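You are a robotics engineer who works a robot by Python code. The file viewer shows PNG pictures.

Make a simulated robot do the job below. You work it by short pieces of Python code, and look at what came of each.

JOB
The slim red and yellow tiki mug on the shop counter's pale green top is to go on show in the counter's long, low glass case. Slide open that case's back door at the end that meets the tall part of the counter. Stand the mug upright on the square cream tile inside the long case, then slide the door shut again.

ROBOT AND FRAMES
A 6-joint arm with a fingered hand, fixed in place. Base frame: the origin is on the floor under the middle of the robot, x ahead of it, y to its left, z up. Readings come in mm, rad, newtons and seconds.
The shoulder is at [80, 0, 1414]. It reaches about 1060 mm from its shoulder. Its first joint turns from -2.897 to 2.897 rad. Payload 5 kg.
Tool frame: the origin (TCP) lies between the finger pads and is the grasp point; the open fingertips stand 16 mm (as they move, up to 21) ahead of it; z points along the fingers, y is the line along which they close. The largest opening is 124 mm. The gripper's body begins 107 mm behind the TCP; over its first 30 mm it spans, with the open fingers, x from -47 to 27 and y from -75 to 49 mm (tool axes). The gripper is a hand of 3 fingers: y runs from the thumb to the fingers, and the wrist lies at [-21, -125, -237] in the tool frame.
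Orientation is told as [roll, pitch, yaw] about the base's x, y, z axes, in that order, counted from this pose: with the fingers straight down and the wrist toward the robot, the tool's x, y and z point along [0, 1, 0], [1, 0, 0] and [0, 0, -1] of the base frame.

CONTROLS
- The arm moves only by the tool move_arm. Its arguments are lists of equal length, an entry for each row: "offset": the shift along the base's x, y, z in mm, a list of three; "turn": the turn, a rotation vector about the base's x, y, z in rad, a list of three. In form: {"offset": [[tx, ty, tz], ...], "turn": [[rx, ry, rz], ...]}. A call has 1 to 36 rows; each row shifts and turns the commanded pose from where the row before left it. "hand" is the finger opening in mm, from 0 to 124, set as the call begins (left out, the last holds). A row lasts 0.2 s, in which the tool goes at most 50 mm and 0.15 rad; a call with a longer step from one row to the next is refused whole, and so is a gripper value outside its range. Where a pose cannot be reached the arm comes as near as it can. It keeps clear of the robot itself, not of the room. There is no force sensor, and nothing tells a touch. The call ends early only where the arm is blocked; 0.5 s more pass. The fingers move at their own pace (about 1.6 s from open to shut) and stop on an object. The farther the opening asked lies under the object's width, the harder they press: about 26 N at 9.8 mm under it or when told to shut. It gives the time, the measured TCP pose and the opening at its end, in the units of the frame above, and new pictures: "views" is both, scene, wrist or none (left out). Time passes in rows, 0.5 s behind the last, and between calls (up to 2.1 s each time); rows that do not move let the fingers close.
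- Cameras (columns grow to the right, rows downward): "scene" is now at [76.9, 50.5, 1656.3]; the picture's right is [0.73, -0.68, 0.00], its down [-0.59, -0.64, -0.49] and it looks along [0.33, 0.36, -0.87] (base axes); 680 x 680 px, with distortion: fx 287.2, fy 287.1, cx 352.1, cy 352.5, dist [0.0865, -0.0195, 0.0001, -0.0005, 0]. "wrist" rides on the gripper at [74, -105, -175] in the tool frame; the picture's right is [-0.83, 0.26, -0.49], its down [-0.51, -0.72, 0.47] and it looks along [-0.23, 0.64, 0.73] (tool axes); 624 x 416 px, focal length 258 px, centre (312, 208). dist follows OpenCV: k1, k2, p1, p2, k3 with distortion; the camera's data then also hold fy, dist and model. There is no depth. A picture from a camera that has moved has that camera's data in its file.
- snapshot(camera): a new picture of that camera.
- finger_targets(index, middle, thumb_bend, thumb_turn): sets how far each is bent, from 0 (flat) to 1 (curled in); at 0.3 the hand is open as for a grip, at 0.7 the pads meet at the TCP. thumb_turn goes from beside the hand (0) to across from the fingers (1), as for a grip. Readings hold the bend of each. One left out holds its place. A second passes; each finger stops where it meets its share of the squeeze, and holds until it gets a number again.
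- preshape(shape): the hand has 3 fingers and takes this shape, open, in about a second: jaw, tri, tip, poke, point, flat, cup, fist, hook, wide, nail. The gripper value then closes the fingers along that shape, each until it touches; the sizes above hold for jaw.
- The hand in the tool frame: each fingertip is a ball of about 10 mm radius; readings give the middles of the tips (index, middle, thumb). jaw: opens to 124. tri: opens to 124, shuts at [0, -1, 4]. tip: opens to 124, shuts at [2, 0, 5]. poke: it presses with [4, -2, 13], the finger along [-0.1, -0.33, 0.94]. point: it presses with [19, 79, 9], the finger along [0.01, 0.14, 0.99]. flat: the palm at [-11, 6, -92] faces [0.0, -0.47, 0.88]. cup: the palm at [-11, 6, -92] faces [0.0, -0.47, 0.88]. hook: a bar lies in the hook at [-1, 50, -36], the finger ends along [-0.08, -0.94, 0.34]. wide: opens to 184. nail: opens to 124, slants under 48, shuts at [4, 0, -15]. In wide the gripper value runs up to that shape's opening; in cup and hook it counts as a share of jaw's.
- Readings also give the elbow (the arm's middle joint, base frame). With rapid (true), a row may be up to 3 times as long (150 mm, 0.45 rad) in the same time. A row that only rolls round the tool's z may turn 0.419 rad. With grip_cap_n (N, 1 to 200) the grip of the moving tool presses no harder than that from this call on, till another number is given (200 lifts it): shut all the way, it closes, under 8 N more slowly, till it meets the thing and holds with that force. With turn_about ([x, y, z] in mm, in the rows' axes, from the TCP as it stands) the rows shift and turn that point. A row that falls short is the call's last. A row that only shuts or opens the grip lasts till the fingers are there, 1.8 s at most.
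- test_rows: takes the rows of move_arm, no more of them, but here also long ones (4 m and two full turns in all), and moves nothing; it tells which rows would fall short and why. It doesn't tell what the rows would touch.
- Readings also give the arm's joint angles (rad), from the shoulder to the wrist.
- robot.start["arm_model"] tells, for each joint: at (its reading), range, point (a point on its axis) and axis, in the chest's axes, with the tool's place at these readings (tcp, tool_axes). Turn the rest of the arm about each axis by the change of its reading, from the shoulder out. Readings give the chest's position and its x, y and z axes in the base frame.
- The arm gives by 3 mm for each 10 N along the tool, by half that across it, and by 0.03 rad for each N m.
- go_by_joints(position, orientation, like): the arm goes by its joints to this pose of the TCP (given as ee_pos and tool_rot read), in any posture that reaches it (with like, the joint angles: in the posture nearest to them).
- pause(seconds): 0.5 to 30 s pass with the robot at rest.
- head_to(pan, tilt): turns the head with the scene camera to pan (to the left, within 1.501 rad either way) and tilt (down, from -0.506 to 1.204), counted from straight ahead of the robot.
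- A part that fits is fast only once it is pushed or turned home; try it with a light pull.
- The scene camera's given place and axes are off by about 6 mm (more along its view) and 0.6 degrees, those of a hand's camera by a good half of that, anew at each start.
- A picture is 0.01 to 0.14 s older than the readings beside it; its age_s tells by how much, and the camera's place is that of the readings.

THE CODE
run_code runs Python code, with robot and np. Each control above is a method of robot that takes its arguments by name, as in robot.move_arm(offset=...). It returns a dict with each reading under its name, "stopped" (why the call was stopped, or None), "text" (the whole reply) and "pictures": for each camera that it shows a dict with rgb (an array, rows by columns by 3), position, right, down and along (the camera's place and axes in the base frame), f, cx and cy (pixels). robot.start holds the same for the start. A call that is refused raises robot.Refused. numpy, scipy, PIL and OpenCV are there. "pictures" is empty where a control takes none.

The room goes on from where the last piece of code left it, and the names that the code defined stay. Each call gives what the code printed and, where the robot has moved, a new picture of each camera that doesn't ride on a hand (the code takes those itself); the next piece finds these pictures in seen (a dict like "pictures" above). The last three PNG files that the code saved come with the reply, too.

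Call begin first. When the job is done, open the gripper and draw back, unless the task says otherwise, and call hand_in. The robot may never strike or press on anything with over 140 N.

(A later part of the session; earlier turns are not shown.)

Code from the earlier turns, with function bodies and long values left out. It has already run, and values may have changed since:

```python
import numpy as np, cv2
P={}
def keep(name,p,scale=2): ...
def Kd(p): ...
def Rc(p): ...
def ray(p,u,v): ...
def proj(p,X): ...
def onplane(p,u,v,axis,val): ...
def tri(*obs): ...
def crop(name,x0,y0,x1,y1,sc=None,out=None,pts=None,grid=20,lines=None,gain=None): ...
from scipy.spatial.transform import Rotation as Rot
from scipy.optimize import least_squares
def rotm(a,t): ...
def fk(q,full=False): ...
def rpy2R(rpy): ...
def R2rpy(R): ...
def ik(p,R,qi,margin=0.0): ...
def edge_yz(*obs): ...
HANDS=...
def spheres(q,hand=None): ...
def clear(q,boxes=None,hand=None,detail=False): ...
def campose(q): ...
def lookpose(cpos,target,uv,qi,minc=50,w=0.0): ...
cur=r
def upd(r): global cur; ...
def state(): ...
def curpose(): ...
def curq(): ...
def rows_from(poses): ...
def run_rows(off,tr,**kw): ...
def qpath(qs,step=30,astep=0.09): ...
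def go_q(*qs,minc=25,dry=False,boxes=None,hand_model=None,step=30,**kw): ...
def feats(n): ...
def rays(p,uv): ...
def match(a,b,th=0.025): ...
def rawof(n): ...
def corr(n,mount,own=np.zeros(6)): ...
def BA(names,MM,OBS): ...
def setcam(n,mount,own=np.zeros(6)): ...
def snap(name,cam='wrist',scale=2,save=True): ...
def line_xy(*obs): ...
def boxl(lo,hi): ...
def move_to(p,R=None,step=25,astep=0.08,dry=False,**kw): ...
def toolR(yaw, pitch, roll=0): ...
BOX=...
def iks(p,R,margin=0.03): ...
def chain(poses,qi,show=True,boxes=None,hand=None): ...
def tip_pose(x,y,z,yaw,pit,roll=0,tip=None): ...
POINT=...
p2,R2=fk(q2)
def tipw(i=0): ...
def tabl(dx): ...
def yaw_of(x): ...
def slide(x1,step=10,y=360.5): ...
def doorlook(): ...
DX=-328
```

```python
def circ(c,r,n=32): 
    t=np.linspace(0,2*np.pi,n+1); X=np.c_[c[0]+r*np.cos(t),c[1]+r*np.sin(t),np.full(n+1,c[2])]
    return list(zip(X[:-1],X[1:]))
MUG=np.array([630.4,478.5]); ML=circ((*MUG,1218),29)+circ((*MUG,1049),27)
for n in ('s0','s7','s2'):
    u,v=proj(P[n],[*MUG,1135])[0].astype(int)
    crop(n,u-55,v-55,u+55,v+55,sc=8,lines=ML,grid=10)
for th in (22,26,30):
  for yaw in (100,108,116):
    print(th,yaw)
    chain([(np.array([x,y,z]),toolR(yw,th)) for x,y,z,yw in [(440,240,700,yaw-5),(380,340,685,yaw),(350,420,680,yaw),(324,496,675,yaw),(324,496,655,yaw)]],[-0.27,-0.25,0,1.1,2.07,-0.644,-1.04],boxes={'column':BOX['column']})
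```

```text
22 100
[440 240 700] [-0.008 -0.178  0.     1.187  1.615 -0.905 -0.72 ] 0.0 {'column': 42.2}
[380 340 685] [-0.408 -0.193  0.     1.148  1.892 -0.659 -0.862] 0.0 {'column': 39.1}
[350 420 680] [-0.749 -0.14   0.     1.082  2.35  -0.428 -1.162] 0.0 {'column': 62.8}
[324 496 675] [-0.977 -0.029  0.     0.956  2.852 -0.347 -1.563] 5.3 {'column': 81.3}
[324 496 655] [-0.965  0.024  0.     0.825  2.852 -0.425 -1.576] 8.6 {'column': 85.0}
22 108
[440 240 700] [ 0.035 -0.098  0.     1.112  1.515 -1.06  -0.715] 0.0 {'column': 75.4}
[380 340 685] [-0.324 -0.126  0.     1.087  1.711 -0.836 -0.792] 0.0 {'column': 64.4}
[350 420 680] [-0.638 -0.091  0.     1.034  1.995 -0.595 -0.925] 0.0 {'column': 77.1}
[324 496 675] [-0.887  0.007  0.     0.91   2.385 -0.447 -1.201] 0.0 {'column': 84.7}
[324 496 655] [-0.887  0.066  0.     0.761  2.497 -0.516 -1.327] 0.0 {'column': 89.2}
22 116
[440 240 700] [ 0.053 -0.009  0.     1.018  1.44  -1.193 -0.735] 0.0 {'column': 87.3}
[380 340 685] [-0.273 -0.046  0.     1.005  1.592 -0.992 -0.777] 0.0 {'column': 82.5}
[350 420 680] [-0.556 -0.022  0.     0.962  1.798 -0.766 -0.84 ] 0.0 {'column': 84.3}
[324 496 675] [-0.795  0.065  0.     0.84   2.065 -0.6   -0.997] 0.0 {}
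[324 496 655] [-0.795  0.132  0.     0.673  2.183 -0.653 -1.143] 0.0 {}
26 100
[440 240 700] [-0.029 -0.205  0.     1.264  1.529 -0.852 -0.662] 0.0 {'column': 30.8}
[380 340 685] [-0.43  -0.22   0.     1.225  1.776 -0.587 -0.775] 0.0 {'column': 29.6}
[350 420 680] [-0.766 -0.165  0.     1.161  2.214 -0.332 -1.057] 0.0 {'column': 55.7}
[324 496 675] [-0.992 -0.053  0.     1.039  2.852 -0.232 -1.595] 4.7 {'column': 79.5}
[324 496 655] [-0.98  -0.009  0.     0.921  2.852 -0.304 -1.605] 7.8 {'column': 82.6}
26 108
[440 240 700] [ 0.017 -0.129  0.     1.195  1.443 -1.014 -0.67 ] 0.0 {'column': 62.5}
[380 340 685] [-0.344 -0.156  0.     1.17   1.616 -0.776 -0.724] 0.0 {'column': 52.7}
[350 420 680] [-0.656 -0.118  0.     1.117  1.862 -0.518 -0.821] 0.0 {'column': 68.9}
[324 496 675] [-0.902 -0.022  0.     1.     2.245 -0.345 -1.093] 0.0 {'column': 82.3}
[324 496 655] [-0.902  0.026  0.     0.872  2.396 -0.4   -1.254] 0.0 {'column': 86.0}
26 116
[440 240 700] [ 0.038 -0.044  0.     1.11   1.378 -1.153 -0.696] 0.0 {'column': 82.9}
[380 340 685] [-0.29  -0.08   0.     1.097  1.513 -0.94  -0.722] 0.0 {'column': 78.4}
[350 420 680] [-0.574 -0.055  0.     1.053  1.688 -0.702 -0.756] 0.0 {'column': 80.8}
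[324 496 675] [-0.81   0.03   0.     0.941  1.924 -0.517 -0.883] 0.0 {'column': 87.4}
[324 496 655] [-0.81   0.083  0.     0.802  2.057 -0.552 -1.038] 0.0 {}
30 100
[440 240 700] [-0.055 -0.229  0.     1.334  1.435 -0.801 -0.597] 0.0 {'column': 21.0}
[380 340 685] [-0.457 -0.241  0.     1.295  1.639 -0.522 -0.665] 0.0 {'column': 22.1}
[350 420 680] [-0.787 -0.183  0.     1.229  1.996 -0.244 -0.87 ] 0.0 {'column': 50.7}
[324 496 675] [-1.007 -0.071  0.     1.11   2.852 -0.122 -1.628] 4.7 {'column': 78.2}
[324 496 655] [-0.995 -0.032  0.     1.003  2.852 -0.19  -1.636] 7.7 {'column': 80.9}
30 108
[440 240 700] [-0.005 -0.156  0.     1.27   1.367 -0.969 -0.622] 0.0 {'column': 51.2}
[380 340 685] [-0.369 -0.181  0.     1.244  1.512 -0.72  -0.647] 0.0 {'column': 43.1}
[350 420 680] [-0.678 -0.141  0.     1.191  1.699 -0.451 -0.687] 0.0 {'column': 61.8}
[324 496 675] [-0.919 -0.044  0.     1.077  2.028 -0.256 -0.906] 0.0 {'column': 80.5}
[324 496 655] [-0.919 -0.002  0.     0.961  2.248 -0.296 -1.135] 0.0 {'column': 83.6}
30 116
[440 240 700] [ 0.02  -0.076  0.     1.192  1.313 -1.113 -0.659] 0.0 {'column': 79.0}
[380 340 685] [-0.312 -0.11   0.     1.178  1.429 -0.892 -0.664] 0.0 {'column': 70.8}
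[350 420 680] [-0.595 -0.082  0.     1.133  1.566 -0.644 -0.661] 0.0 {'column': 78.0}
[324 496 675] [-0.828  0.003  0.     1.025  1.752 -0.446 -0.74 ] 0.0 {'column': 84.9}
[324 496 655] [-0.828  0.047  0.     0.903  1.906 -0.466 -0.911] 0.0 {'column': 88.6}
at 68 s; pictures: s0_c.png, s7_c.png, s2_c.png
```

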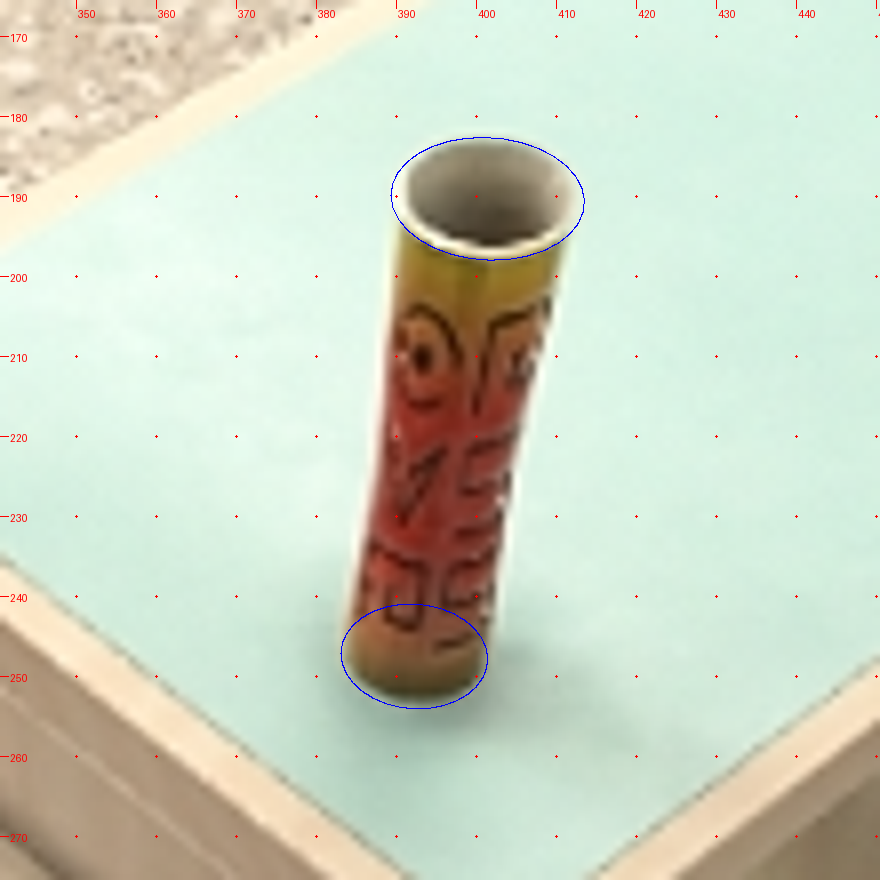

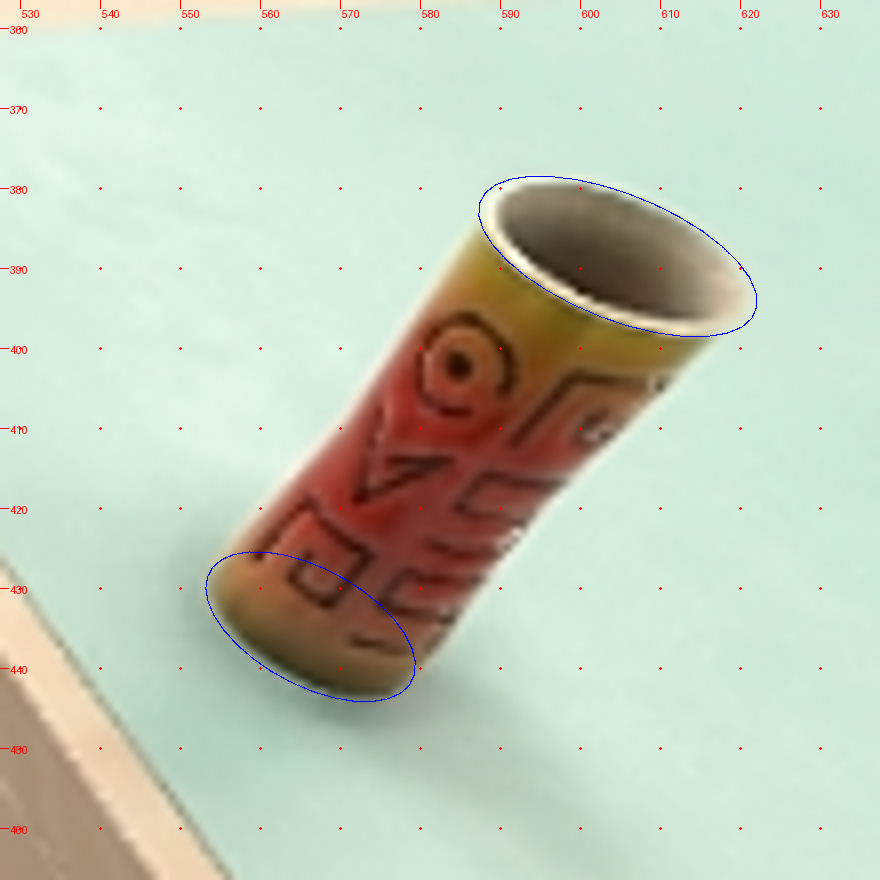

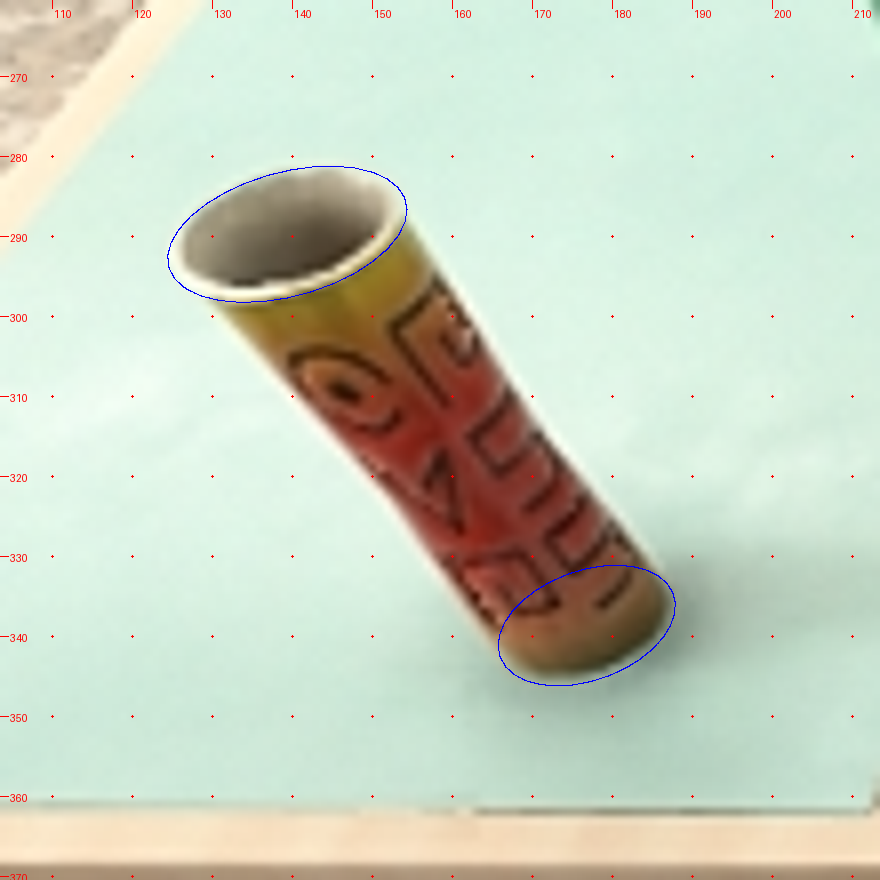

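```python
TH=22; YP=78
Rp=toolR(YP,TH); G=np.array([631,479,1160.])
hz=np.array([np.cos(np.radians(YP)),np.sin(np.radians(YP)),0])
qg,e=ik(G,Rp,[-0.669,0.33,0,1.964,-0.058,-1.068,1.343]); print(qg,e)
qpg,e=ik(G-130*hz+[0,0,15],Rp,qg); print(qpg,e,clear(qpg,detail=True))
qa=np.array([-0.1,0.0,0,1.4,-0.4,0.3,1.6]); qb=qa.copy(); qb[5]=-0.35
qc=np.array([-0.15,0.15,0,2.1,0.1,-1.1,1.1])
go_q(qa,qb,qc,qpg,dry=True)
go_q(qa,hand_model=POINT)
r=upd(robot.preshape(shape='jaw')); state()
p2,R2=fk(qb)
r=upd(robot.go_by_joints(position=p2.tolist(),orientation=R2rpy(R2).tolist(),like=qb.tolist())); state()
```

```text
[-0.637  0.306  0.     1.94   0.049 -0.979  1.292] 5.483265518262414e-13
[-0.412  0.149  0.     2.215  0.283 -1.124  1.125] 2.6402284666120637e-13 {'tall': (92.4, 20), 'case': (208.3, 16), 'shelves': (206.9, 0), 'base': (664.6, 5), 'mug': (82.2, 16), 'column': (104.3, 0)}
rows 46 min clearance 14.7 at 0 {'tall': (65.2, 19), 'case': (47.9, 19), 'shelves': (177.4, 5), 'base': (376.1, 16), 'mug': (421.4, 21), 'column': (14.7, 5)}
rows 17 min clearance 14.7 at 0 {'tall': (64.8, 16), 'case': (53.6, 16), 'shelves': (177.4, 5), 'base': (386.1, 25), 'mug': (413.6, 16), 'column': (14.7, 5)}
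Traceback (most recent call last):
  File "code30", line 10, in <module>
    go_q(qa,hand_model=POINT)
    ~~~~^^^^^^^^^^^^^^^^^^^^^
  File "code9", line 40, in go_q
    assert min(cl)>=minc
           ^^^^^^^^^^^^^
AssertionError
at 68 s; pictures: none, as the robot has not moved
```

```python
go_q(qa,hand_model=POINT,minc=10)
r=upd(robot.preshape(shape='jaw')); state()
p2,R2=fk(qb)
r=upd(robot.go_by_joints(position=p2.tolist(),orientation=R2rpy(R2).tolist(),like=qb.tolist())); state()
go_q(qc,qpg,hand=124)
r=upd(robot.head_to(pan=0.75,tilt=0.68))
snap('w11',save=False); snap('s11','scene',save=False)
ML=circ((631,479,1218),27.5)+circ((631,479,1049),26)
crop('w11',0,0,624,416,sc=2,lines=ML,grid=40)
print(cur['fingertips'])
```

```text
rows 17 min clearance 14.7 at 0 {'tall': (64.8, 16), 'case': (53.6, 16), 'shelves': (177.4, 5), 'base': (386.1, 25), 'mug': (413.6, 16), 'column': (14.7, 5)}
t 71.6 pos [719.1, 143.1, 930.7] rot [1.43, -0.359, -0.708] gap 119.0 q [-0.101, -0.003, 0.0, 1.403, -0.387, 0.298, 1.585] bend [0.28, 1.0, 0.99, 0.87]
t 72.5 pos [719.2, 143.5, 929.2] rot [1.43, -0.359, -0.708] gap 114.1 q [-0.103, -0.003, 0.0, 1.403, -0.377, 0.3, 1.576] bend [0.31, 0.33, 0.33, 0.97]
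t 74.2 pos [709.2, 73.9, 774.6] rot [0.938, -0.004, -0.868] gap 116.5 q [-0.098, -0.002, 0.0, 1.403, -0.391, -0.349, 1.592] bend [0.31, 0.3, 0.33, 0.97]
rows 21 min clearance 82.2 at 21 {'tall': (92.4, 20), 'case': (208.3, 16), 'shelves': (206.9, 0), 'base': (664.6, 5), 'mug': (82.2, 16), 'column': (104.3, 0)}
t 78.9 pos [605.6, 354.2, 1175.1] rot [1.186, -0.002, -0.214] gap 116.5 q [-0.419, 0.154, 0.0, 2.215, 0.269, -1.126, 1.133] bend [0.31, 0.3, 0.33, 0.97]
[[9.0, 71.6, 4.1], [-15.1, 72.5, 5.8], [-0.4, -73.4, 2.1]]
at 80 s; pictures: scene, w11_c.png
```

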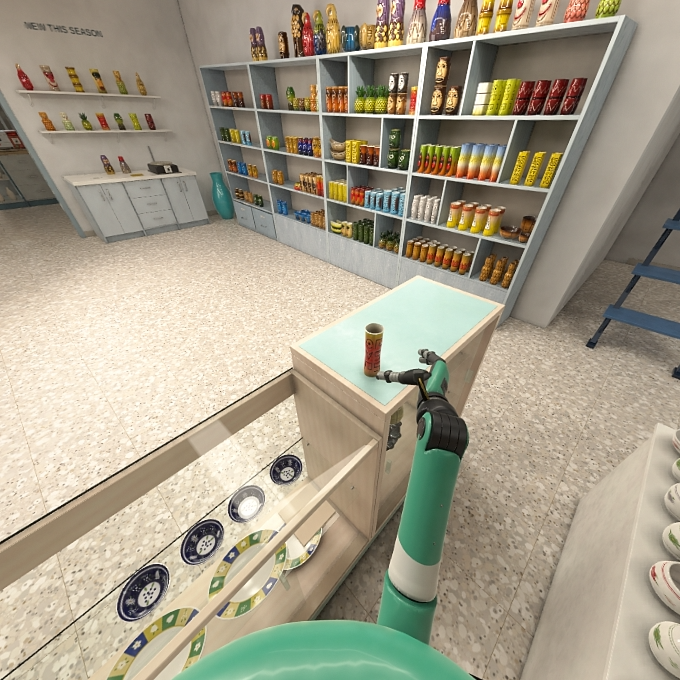

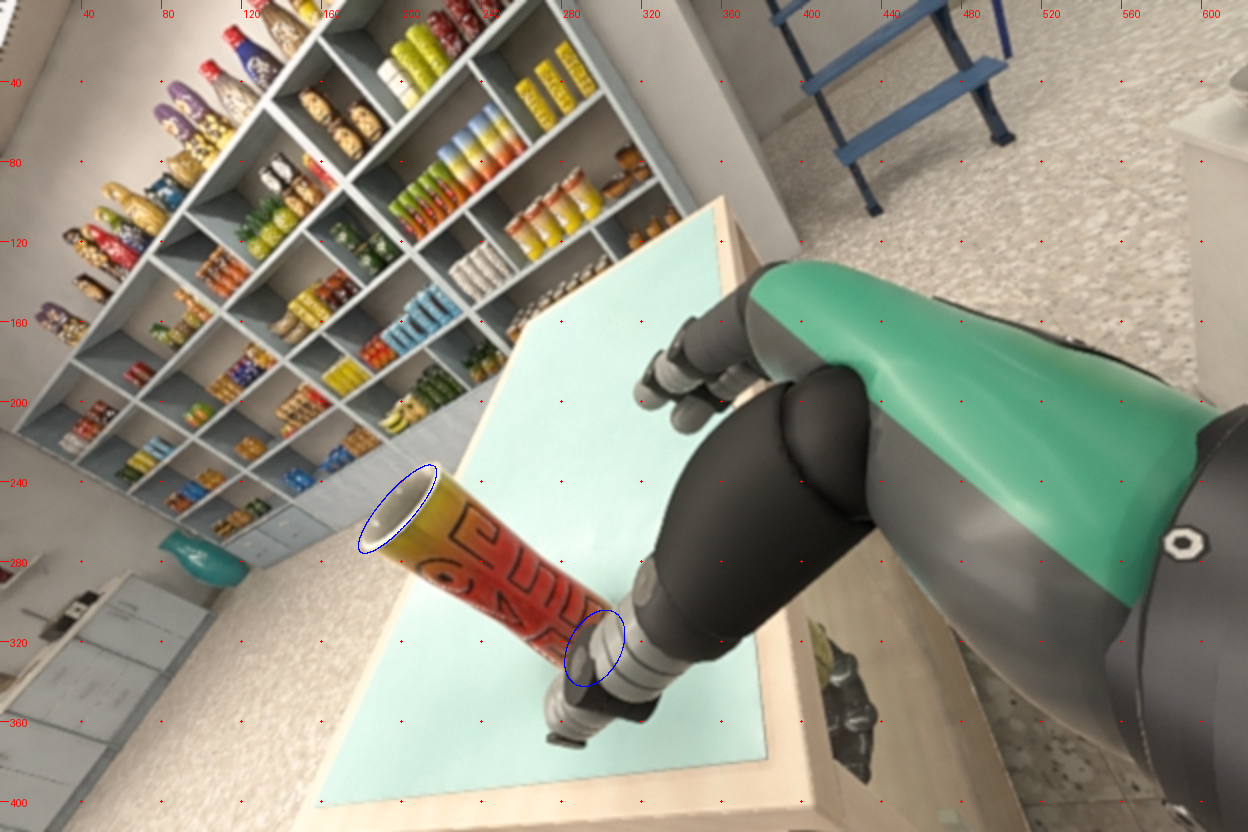

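```python
move_to(G-40*hz,Rp,step=15)
move_to(G-2*hz,Rp,step=8)
snap('w12',save=False); snap('s12','scene',save=False)
crop('w12',0,0,624,416,sc=2,lines=ML,grid=40)
u,v=proj(P['s12'],G)[0].astype(int)
crop('s12',u-70,v-60,u+70,v+80,sc=7,pts=[tipw(0),tipw(1),tipw(2)])
```

```text
t 83.8 pos [622.9, 440.8, 1161.0] rot [1.185, -0.002, -0.204] gap 116.5 q [-0.576, 0.246, 0.0, 2.032, 0.12, -1.018, 1.234] bend [0.31, 0.3, 0.33, 0.97]
t 85.1 pos [630.7, 476.3, 1158.8] rot [1.188, 0.008, -0.214] gap 116.5 q [-0.635, 0.297, 0.0, 1.95, 0.051, -0.983, 1.297] bend [0.31, 0.3, 0.33, 0.97]
at 85 s; pictures: scene, w12_c.png, s12_c.png
```

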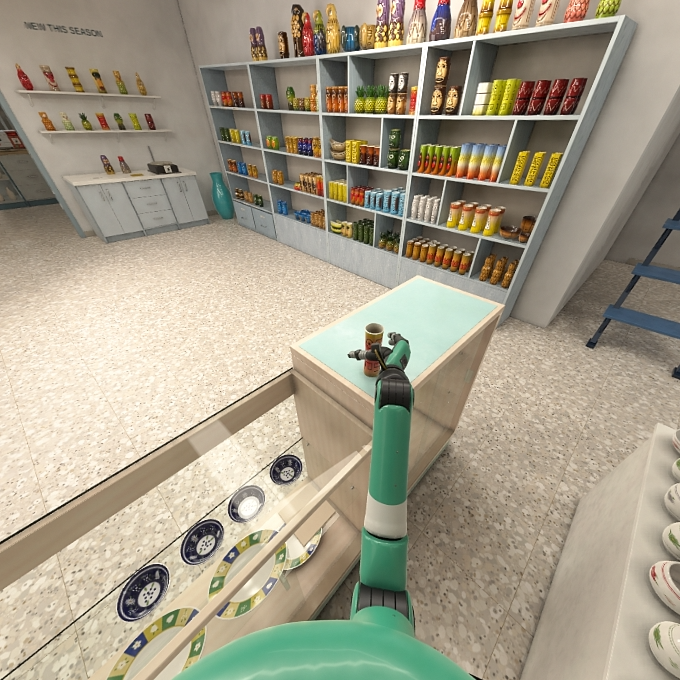

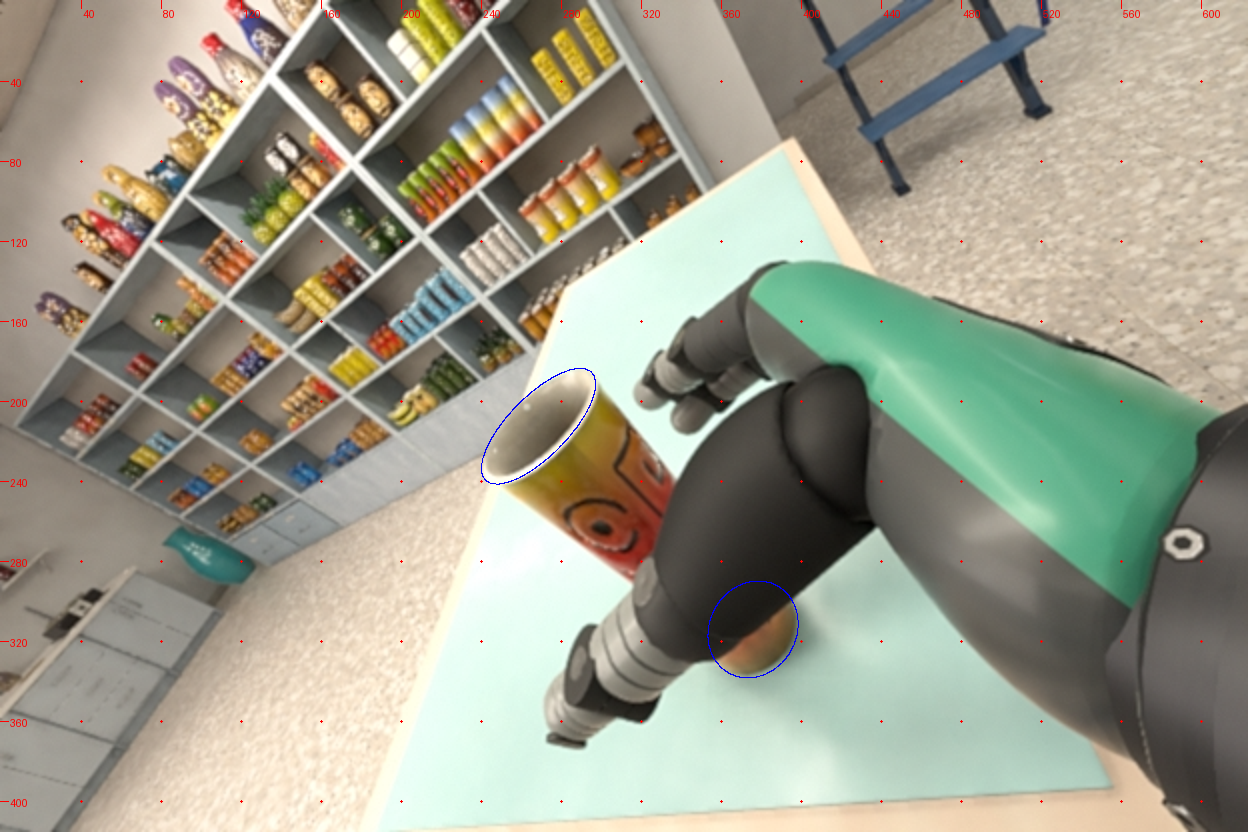

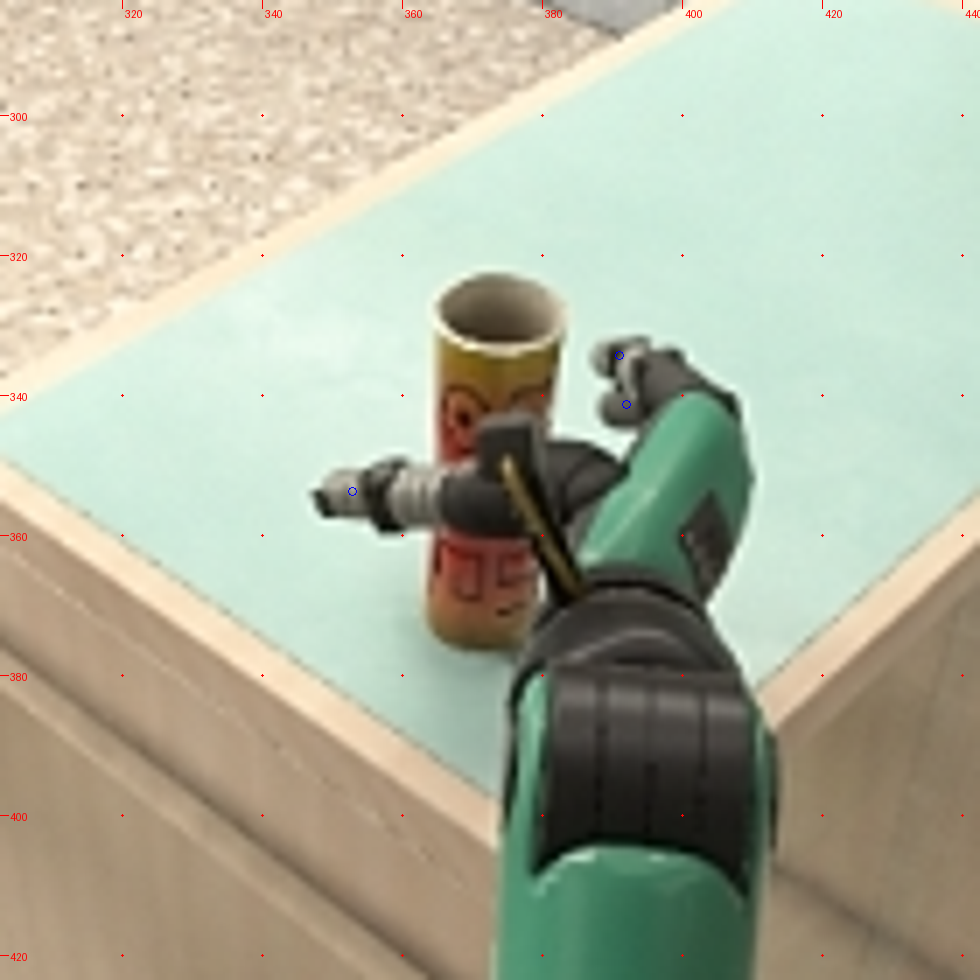

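```python
Z=[[0,0,0]]
def grip(h,n=1,**kw):
    upd(robot.move_arm(offset=Z*n,turn=Z*n,hand=h,**kw)); state()
    print(cur['fingertips'],[np.round([np.linalg.norm(tipw(i)[:2]-MUG),(tipw(i)[:2]-MUG)@hz[:2],tipw(i)[2]],1) for i in range(3)])
MUG=np.array([631,479.])
grip(80); grip(62)
snap('w13',save=False); crop('w13',200,130,460,380,sc=4,lines=ML,grid=40)
```

```text
t 88.8 pos [630.7, 476.0, 1159.1] rot [1.188, 0.008, -0.214] gap 81.2 q [-0.634, 0.297, 0.0, 1.95, 0.051, -0.981, 1.297] bend [0.44, 0.44, 0.44, 0.99]
[[8.1, 50.8, 5.5], [-15.3, 49.6, 5.4], [0.0, -50.4, 3.4]] [array([  51.4,    4.9, 1164.2]), array([  49.9,   -3.9, 1142.5]), array([  50.1,    0.4, 1158.2])]
t 90.3 pos [630.8, 476.0, 1159.1] rot [1.188, 0.008, -0.214] gap 61.4 q [-0.634, 0.297, 0.0, 1.95, 0.051, -0.981, 1.297] bend [0.5, 0.5, 0.5, 1.0]
[[7.7, 40.8, 4.9], [-15.8, 41.7, 5.1], [0.0, -41.7, 3.3]] [array([  41.5,    4.3, 1164.1]), array([  42.2,   -4.3, 1142.2]), array([  41.3,    0.3, 1158.2])]
at 90 s; pictures: scene, w13_c.png
```

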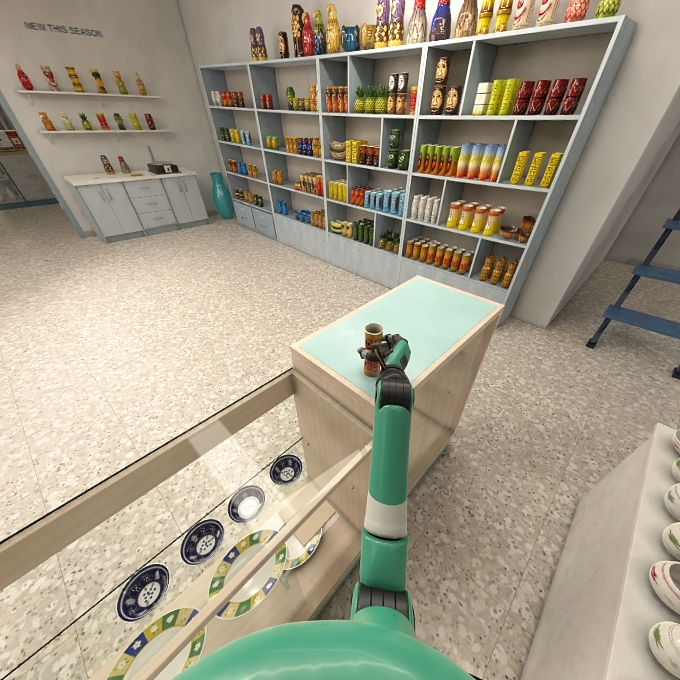

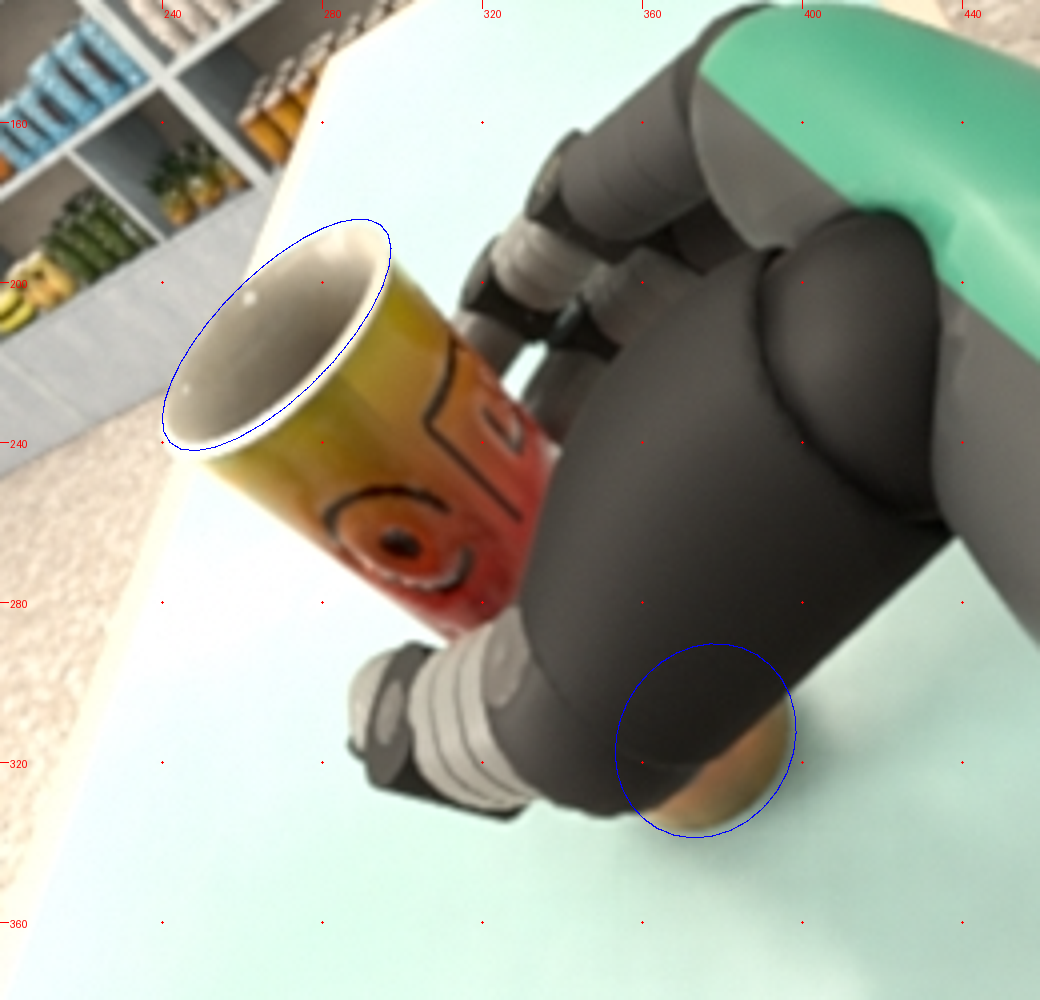

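```python
upd(robot.move_arm(offset=[(3*hz).tolist()],turn=Z))
grip(0,grip_cap_n=26)
upd(robot.pause(seconds=0.5)); state(); print(cur['fingertips'])
snap('w14',save=False); crop('w14',200,130,460,380,sc=4,lines=ML,grid=40)
GP,GR=curpose()
```

```text
t 92.0 pos [629.8, 478.0, 1158.5] rot [1.188, 0.008, -0.214] gap 51.8 q [-0.639, 0.3, 0.0, 1.943, 0.045, -0.979, 1.3] bend [0.54, 0.53, 0.54, 1.0]
[[9.0, 35.5, 4.7], [-15.0, 37.2, 4.8], [0.1, -34.1, 2.8]] [array([  35.2,    6.3, 1164.8]), array([  36.2,   -2.5, 1142.5]), array([  35.1,    1.6, 1157.8])]
t 92.5 pos [630.0, 478.1, 1158.8] rot [1.188, 0.008, -0.214] gap 48.2 q [-0.639, 0.3, 0.0, 1.943, 0.045, -0.979, 1.3] bend [0.54, 0.53, 0.55, 1.0]
[[8.0, 34.7, 4.8], [-15.6, 35.4, 4.1], [0.1, -34.1, 2.8]]
at 92 s; pictures: scene, w14_c.png
```

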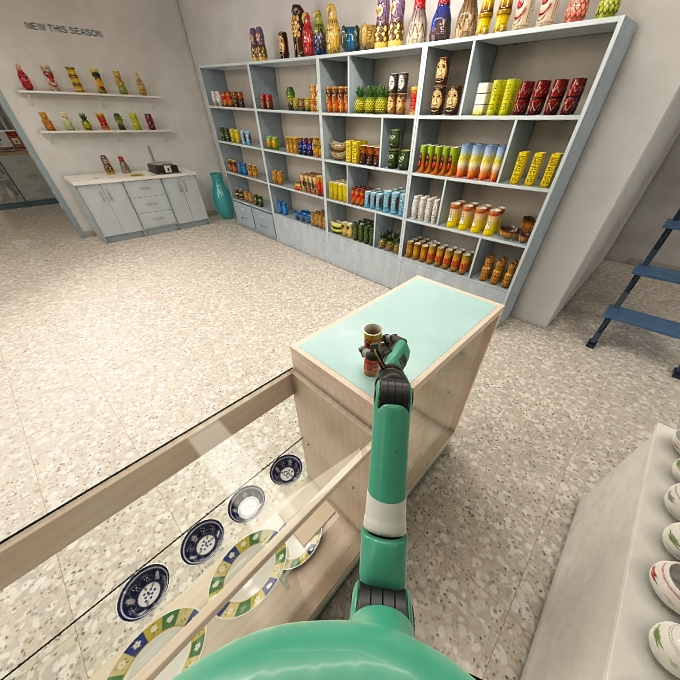

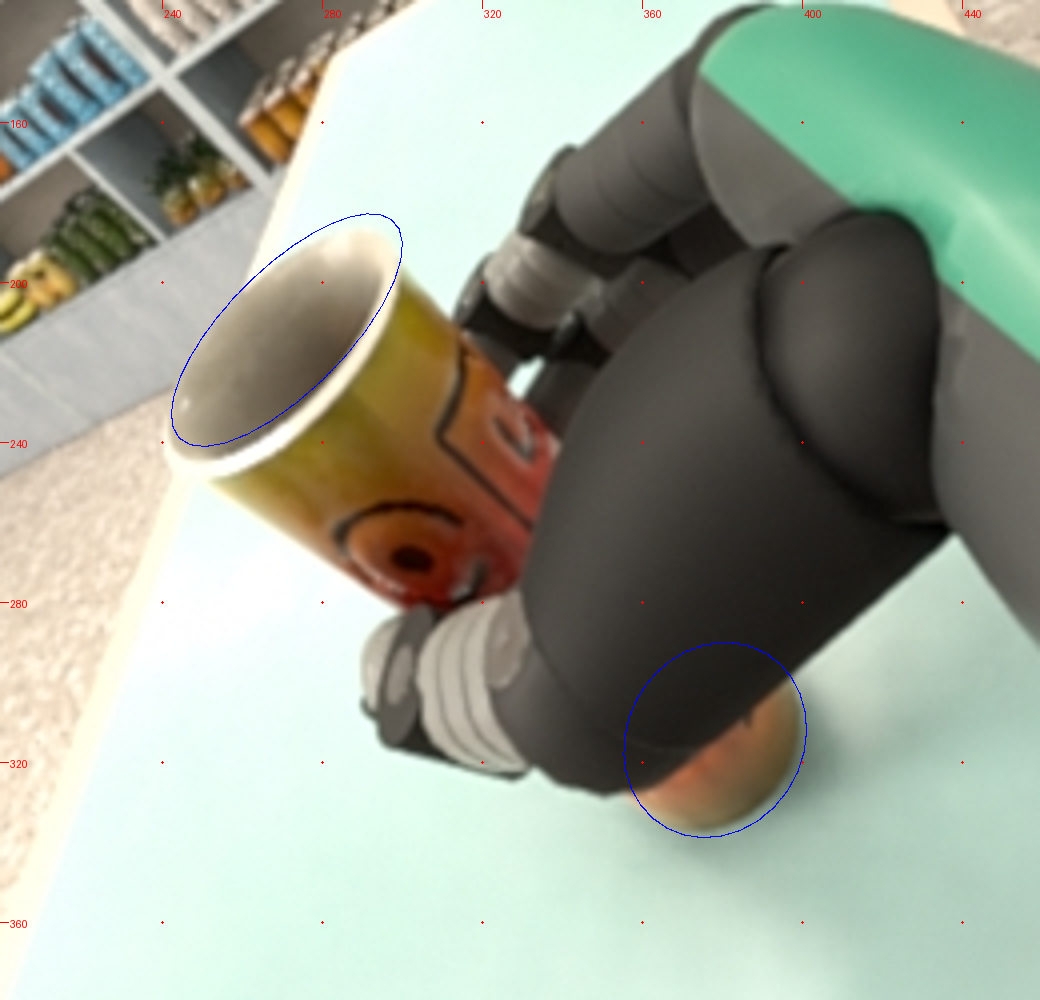

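```python
run_rows([[0,0,5]]*4+[[0,0,10]]*3,Z*7); state()
upd(robot.pause(seconds=1.0)); state(); print(cur['fingertips'])
snap('w15',save=False); snap('s15','scene',save=False)
crop('w15',220,160,420,360,sc=6,grid=10)
u,v=proj(P['s15'],curpose()[0])[0].astype(int)
crop('s15',u-50,v-50,u+50,v+50,sc=10,grid=10)
```

```text
t 94.3 pos [629.9, 478.4, 1207.1] rot [1.188, 0.008, -0.214] gap 48.1 q [-0.639, 0.372, 0.0, 1.997, 0.042, -1.105, 1.307] bend [0.54, 0.53, 0.56, 1.0]
t 95.3 pos [629.9, 478.4, 1206.6] rot [1.188, 0.008, -0.214] gap 48.2 q [-0.639, 0.372, 0.0, 1.997, 0.042, -1.103, 1.307] bend [0.54, 0.53, 0.56, 1.0]
[[7.9, 33.4, 5.3], [-15.6, 35.4, 4.1], [0.1, -33.5, 3.4]]
at 95 s; pictures: scene, w15_c.png, s15_c.png
```

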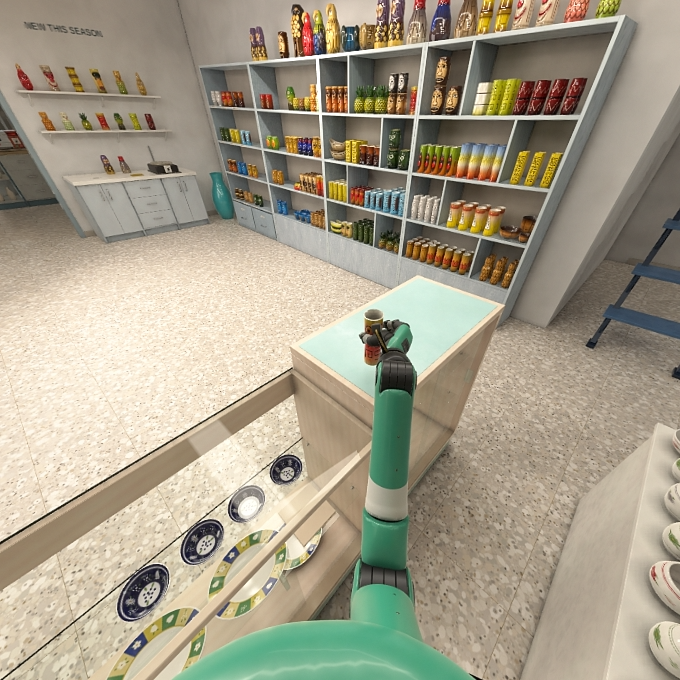

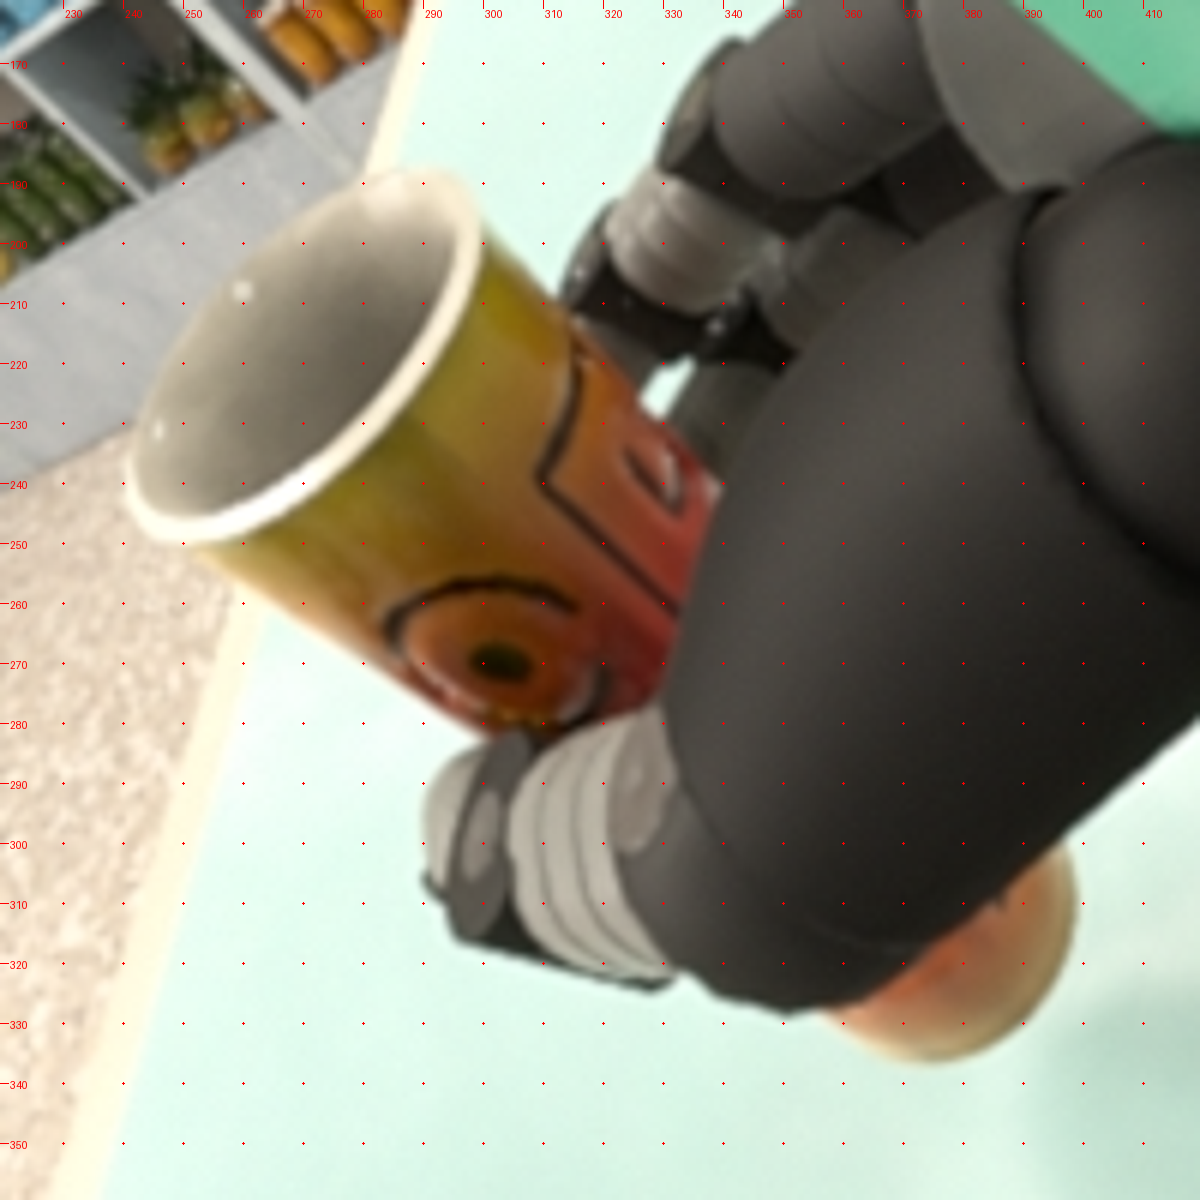

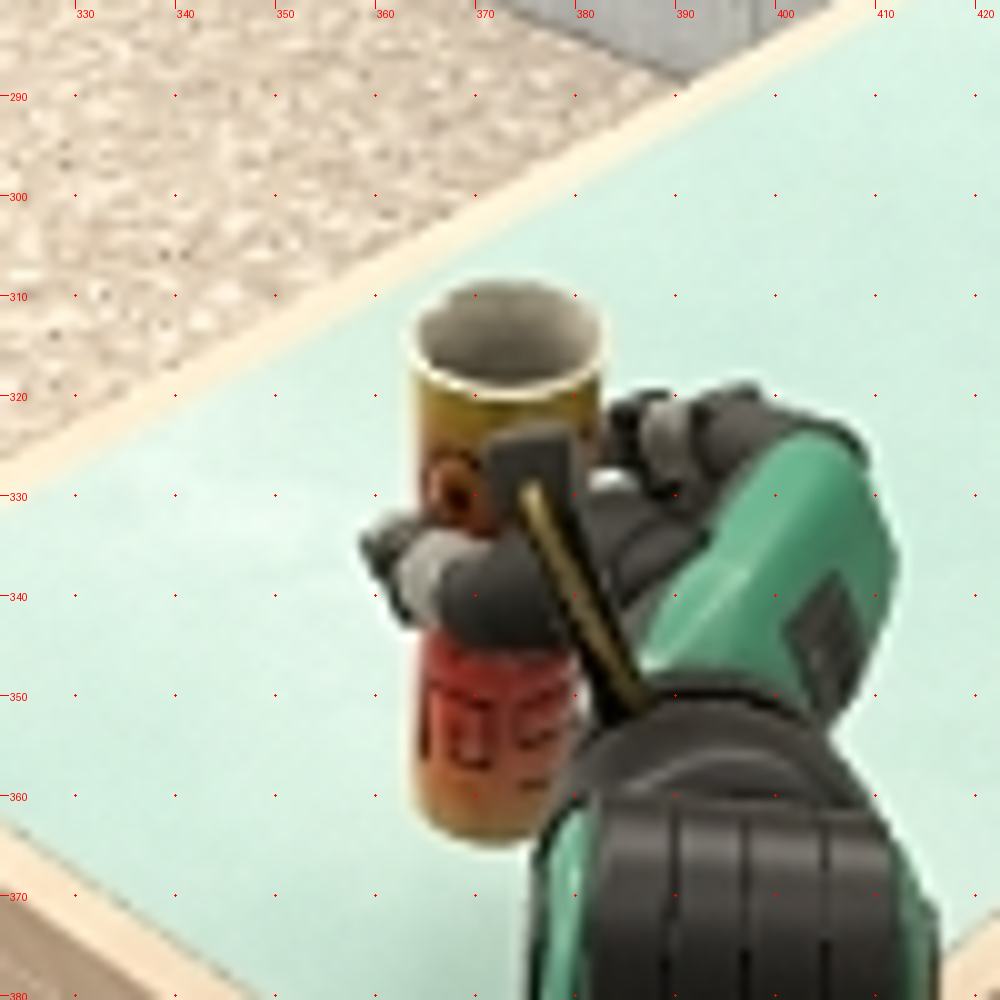

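```python
def ring(c,ax,r,n=240):
    a=np.cross(ax,[0,1,0.]);a/=np.linalg.norm(a);b=np.cross(ax,a);t=np.linspace(0,2*np.pi,n)
    return c+r*(np.outer(np.cos(t),a)+np.outer(np.sin(t),b))
def d2curve(p,X,uv):
    U=proj(p,X);out=[]
    for q in np.array(uv,float):
        A=U[:-1];D=U[1:]-A;t=np.clip(((q-A)*D).sum(1)/(D*D).sum(1),0,1);out.append(np.linalg.norm(A+t[:,None]*D-q,axis=1).min())
    return out
def mugres(obs,c,ax,H,rt,rb):
    out=[]
    for n,top,base in obs:
        if top: out+=d2curve(P[n],ring(c+H*ax,ax,rt),top)
        if base: out+=d2curve(P[n],ring(c+2*ax,ax,rb),base)
    return np.array(out)
o13=[('w13',[(240,234.5),(248.3,243.3),(297.5,190.8),(289.5,184.5),(279.5,225.8),(262,202)],[(397,312),(374.5,337.5),(389.5,329.5)]),
     ('s7',[(587.5,383),(621.7,394),(596,378.8),(613,398.5)],[(553.7,430),(572,443.5),(560,439)]),
     ('s2',[(124.8,292),(153.8,287),(134,298),(144,281.5)],[(174,345),(187,336.5)])]
f=least_squares(lambda x:mugres(o13,np.array([x[0],x[1],1049]),np.array([0,0,1.]),*x[2:]),[631,479,169,27.5,25]); print(f.x,np.abs(f.fun).max()); MH,RT,RB=f.x[2:]
def fitmug(obs,c0,ax0=(0,0)):
    def un(x): ax=np.array([x[3],x[4],1.]); return x[:3],ax/np.linalg.norm(ax)
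    f=least_squares(lambda x:mugres(obs,*un(x),MH,RT,RB),[*c0,*ax0],x_scale=[1,1,1,.01,.01]); c,ax=un(f.x)
    print('base',c,'axis',ax,'tilt',np.degrees(np.arccos(ax[2])).round(2),'maxres',np.abs(f.fun).max().round(2)); return c,ax
o15=[('w15',[(240.3,237),(243,246),(251,250),(262,247.5),(275,239.5),(286,228),(295,214),(299.5,201),(297,191),(290,187.5),(278,190.5),(258,204),(247,218)],[(399,310),(396,322),(388,332),(375,336.7)]),
     ('s15',[(363.3,314),(383.5,314),(373.3,308.5),(373,320.5)],[(372,365.2),(365,362)])]
c,ax=fitmug(o15,[631,479,1097]); fitmug(o15[:1],[631,479,1097])
p,R=curpose(); MB=R.T@(c-p); MA=R.T@ax; print(MB,MA)
```

```text
[632.435 480.423 167.194  28.127  27.194] 1.3297290773076007
base [ 633.865  481.449 1100.276] axis [-0.05  -0.006  0.999] tilt 2.91 maxres 1.29
base [ 633.913  481.471 1100.299] axis [-0.051 -0.006  0.999] tilt 2.92 maxres 1.29
[-97.174   4.077  43.248] [ 0.92  -0.056 -0.388]
at 95 s; pictures: none, as the robot has not moved
```

```python
def mug_pose(x,y,zb,yaw):
    R=toolR(yaw,TH); a=R@MA; v=np.cross(a,[0,0,1.]); R=Rot.from_rotvec(v/np.linalg.norm(v)*np.arcsin(np.linalg.norm(v))).as_matrix()@R
    return np.array([x,y,zb],float)-R@MB,R
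def held(): return HANDS+[(list(MB+MA*h),34) for h in (18,60,100,150)]
BOX2={'tall':([513,341,0],[1450,800,1052]),'door':([-720,341,0],[188,385,952]),'top':([-720,341,890],[530,800,952]),
      'shelf':([-720,395,0],[530,800,543]),'plate':([-720,400,0],[240,700,575]),'bowls':([-720,600,0],[530,800,590]),
      'shelves':BOX['shelves'],'base':BOX['base'],'column':BOX['column']}
WP=[(634,481,1105,78),(600,330,1110,78),(560,215,1090,80),(520,215,850,92),(445,235,620,108),(385,340,595,114),(350,420,585,114),(324,496,580,114),(324,496,560,114)]
def interp(WP,step=25):
    out=[np.array(WP[0],float)]
    for a,b in zip(WP[:-1],WP[1:]):
        a=np.array(a,float);b=np.array(b,float);n=int(np.ceil(max(np.linalg.norm((b-a)[:3])/step,abs(b[3]-a[3])/3,1)))
        out+=[a+(b-a)*t for t in np.linspace(0,1,n+1)[1:]]
    return out
Q=chain([mug_pose(*w) for w in interp(WP,50)],curq(),boxes=BOX2,hand=held())
```

```text
[ 635.  479. 1211.] [-0.625  0.409  0.     1.981  0.067 -1.171  1.32 ] 0.0 {'tall': 37.0}
[ 627.  441. 1213.] [-0.569  0.359  0.     2.07   0.122 -1.214  1.283] 0.0 {'tall': 38.2}
[ 618.  403. 1214.] [-0.505  0.313  0.     2.152  0.184 -1.255  1.246] 0.0 {'tall': 39.5}
[ 610.  365. 1215.] [-0.433  0.27   0.     2.225  0.252 -1.295  1.208] 0.0 {'tall': 40.7}
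[ 601.  328. 1216.] [-0.352  0.232  0.     2.29   0.327 -1.334  1.169] 0.0 {'tall': 42.8}
[ 588.  289. 1210.] [-0.257  0.176  0.     2.347  0.427 -1.358  1.11 ] 0.0 {'tall': 51.1}
[ 575.  251. 1203.] [-0.15   0.125  0.     2.392  0.537 -1.384  1.044] 0.0 {'tall': 73.8}
[ 562.  213. 1196.] [-0.032  0.081  0.     2.423  0.653 -1.417  0.973] 0.0 {}
[ 554.  213. 1148.] [-0.012 -0.014  0.     2.36   0.727 -1.321  0.839] 0.0 {'column': 86.7}
[ 546.  213. 1100.] [ 0.006 -0.087  0.     2.281  0.807 -1.243  0.694] 0.0 {'column': 77.6}
[ 538.  213. 1052.] [ 0.024 -0.139  0.     2.188  0.891 -1.185  0.542] 0.0 {'column': 58.3}
[ 530.  213. 1004.] [ 0.039 -0.172  0.     2.083  0.976 -1.146  0.387] 0.0 {'column': 44.8}
[522. 213. 956.] [ 0.054 -0.187  0.     1.965  1.057 -1.122  0.231] 0.0 {'column': 38.5}
[510. 216. 918.] [ 0.059 -0.195  0.     1.868  1.122 -1.118  0.102] 0.0 {'tall': 88.8, 'top': 88.7, 'column': 35.3}
[497. 220. 880.] [ 0.062 -0.192  0.     1.762  1.18  -1.122 -0.026] 0.0 {'tall': 86.7, 'top': 85.3, 'column': 36.2}
[485. 223. 841.] [ 0.064 -0.18   0.     1.646  1.232 -1.13  -0.152] 0.0 {'tall': 84.7, 'top': 82.1, 'column': 41.2}
[472. 227. 803.] [ 0.064 -0.158  0.     1.519  1.278 -1.141 -0.279] 0.0 {'tall': 78.1, 'top': 86.7, 'column': 50.5}
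[460. 230. 765.] [ 0.063 -0.125  0.     1.376  1.319 -1.154 -0.407] 0.0 {'tall': 71.5, 'column': 64.3}
[447. 234. 726.] [ 0.059 -0.078  0.     1.213  1.356 -1.166 -0.541] 0.0 {'tall': 65.0, 'column': 78.7}
[427. 269. 718.] [-0.046 -0.093  0.     1.201  1.394 -1.098 -0.556] 0.0 {'tall': 32.6, 'column': 76.9}
[408. 304. 710.] [-0.159 -0.098  0.     1.179  1.438 -1.025 -0.574] 0.0 {'tall': 22.9, 'shelf': 85.3, 'column': 75.4}
[388. 339. 701.] [-0.278 -0.092  0.     1.146  1.491 -0.95  -0.598] 0.0 {'tall': 29.4, 'shelf': 55.0, 'column': 77.0}
[370. 379. 696.] [-0.423 -0.09   0.     1.127  1.574 -0.823 -0.613] 0.0 {'tall': 38.6, 'shelf': 32.7, 'column': 77.2}
[353. 419. 691.] [-0.568 -0.072  0.     1.091  1.674 -0.701 -0.648] 0.0 {'tall': 56.1, 'door': 84.3, 'top': 74.3, 'shelf': 26.0, 'plate': 79.5, 'column': 79.1}
[340. 457. 689.] [-0.692 -0.037  0.     1.046  1.775 -0.598 -0.692] 0.0 {'tall': 69.1, 'door': 82.0, 'top': 48.2, 'shelf': 23.5, 'plate': 66.3, 'column': 82.2}
[327. 495. 686.] [-0.806  0.01   0.     0.985  1.899 -0.509 -0.766] 0.0 {'tall': 82.1, 'door': 77.8, 'top': 36.1, 'shelf': 21.0, 'plate': 53.1, 'bowls': 70.3, 'column': 85.7}
[327. 495. 666.] [-0.806  0.058  0.     0.855  2.03  -0.54  -0.916] 0.0 {'tall': 82.1, 'door': 77.8, 'top': 56.0, 'shelf': 1.0, 'plate': 50.1, 'bowls': 70.0, 'column': 89.8}
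at 95 s; pictures: none, as the robot has not moved
```

```python
print('rail underside',[onplane(P['w10'],5,14.5,1,y) for y in (343,365,385)])
def carry(WP,step=20,**kw):
    poses=[curpose()]+[mug_pose(*w) for w in interp(WP,step)[1:]]
    off,tr=rows_from(poses)
    run_rows(off,tr,**kw); state(); print(cur['fingertips'])
carry([(634,481,1100,78),(634,478,1115,78),(600,330,1115,78),(560,215,1090,80),(530,215,850,92),(435,235,610,108)])
r=upd(robot.head_to(pan=1.05,tilt=0.68))
snap('w16',save=False); snap('s16','scene',save=False)
def mugl():
    p,R=curpose(); c=p+R@MB; a=R@MA; out=[]
    for X in (ring(c+MH*a,a,RT,33),ring(c+2*a,a,RB,33)): out+=list(zip(X[:-1],X[1:]))
    return out
TL=boxl((250,422,532),(398,571,542))
crop('w16',0,0,624,416,sc=2,lines=mugl()+TL,grid=40)
```

```text
rail underside [array([418.108, 343.   , 904.1  ]), array([433.631, 365.   , 915.831]), array([447.743, 385.   , 926.496])]
t 104.5 pos [437.4, 233.7, 716.2] rot [1.172, 0.051, 0.315] gap 47.5 q [0.063, -0.089, 0.0, 1.19, 1.374, -1.166, -0.583] bend [0.54, 0.53, 0.56, 1.0]
[[9.4, 34.3, 5.5], [-15.6, 35.4, 4.1], [-1.3, -33.2, 2.9]]
at 106 s; pictures: scene, w16_c.png
```

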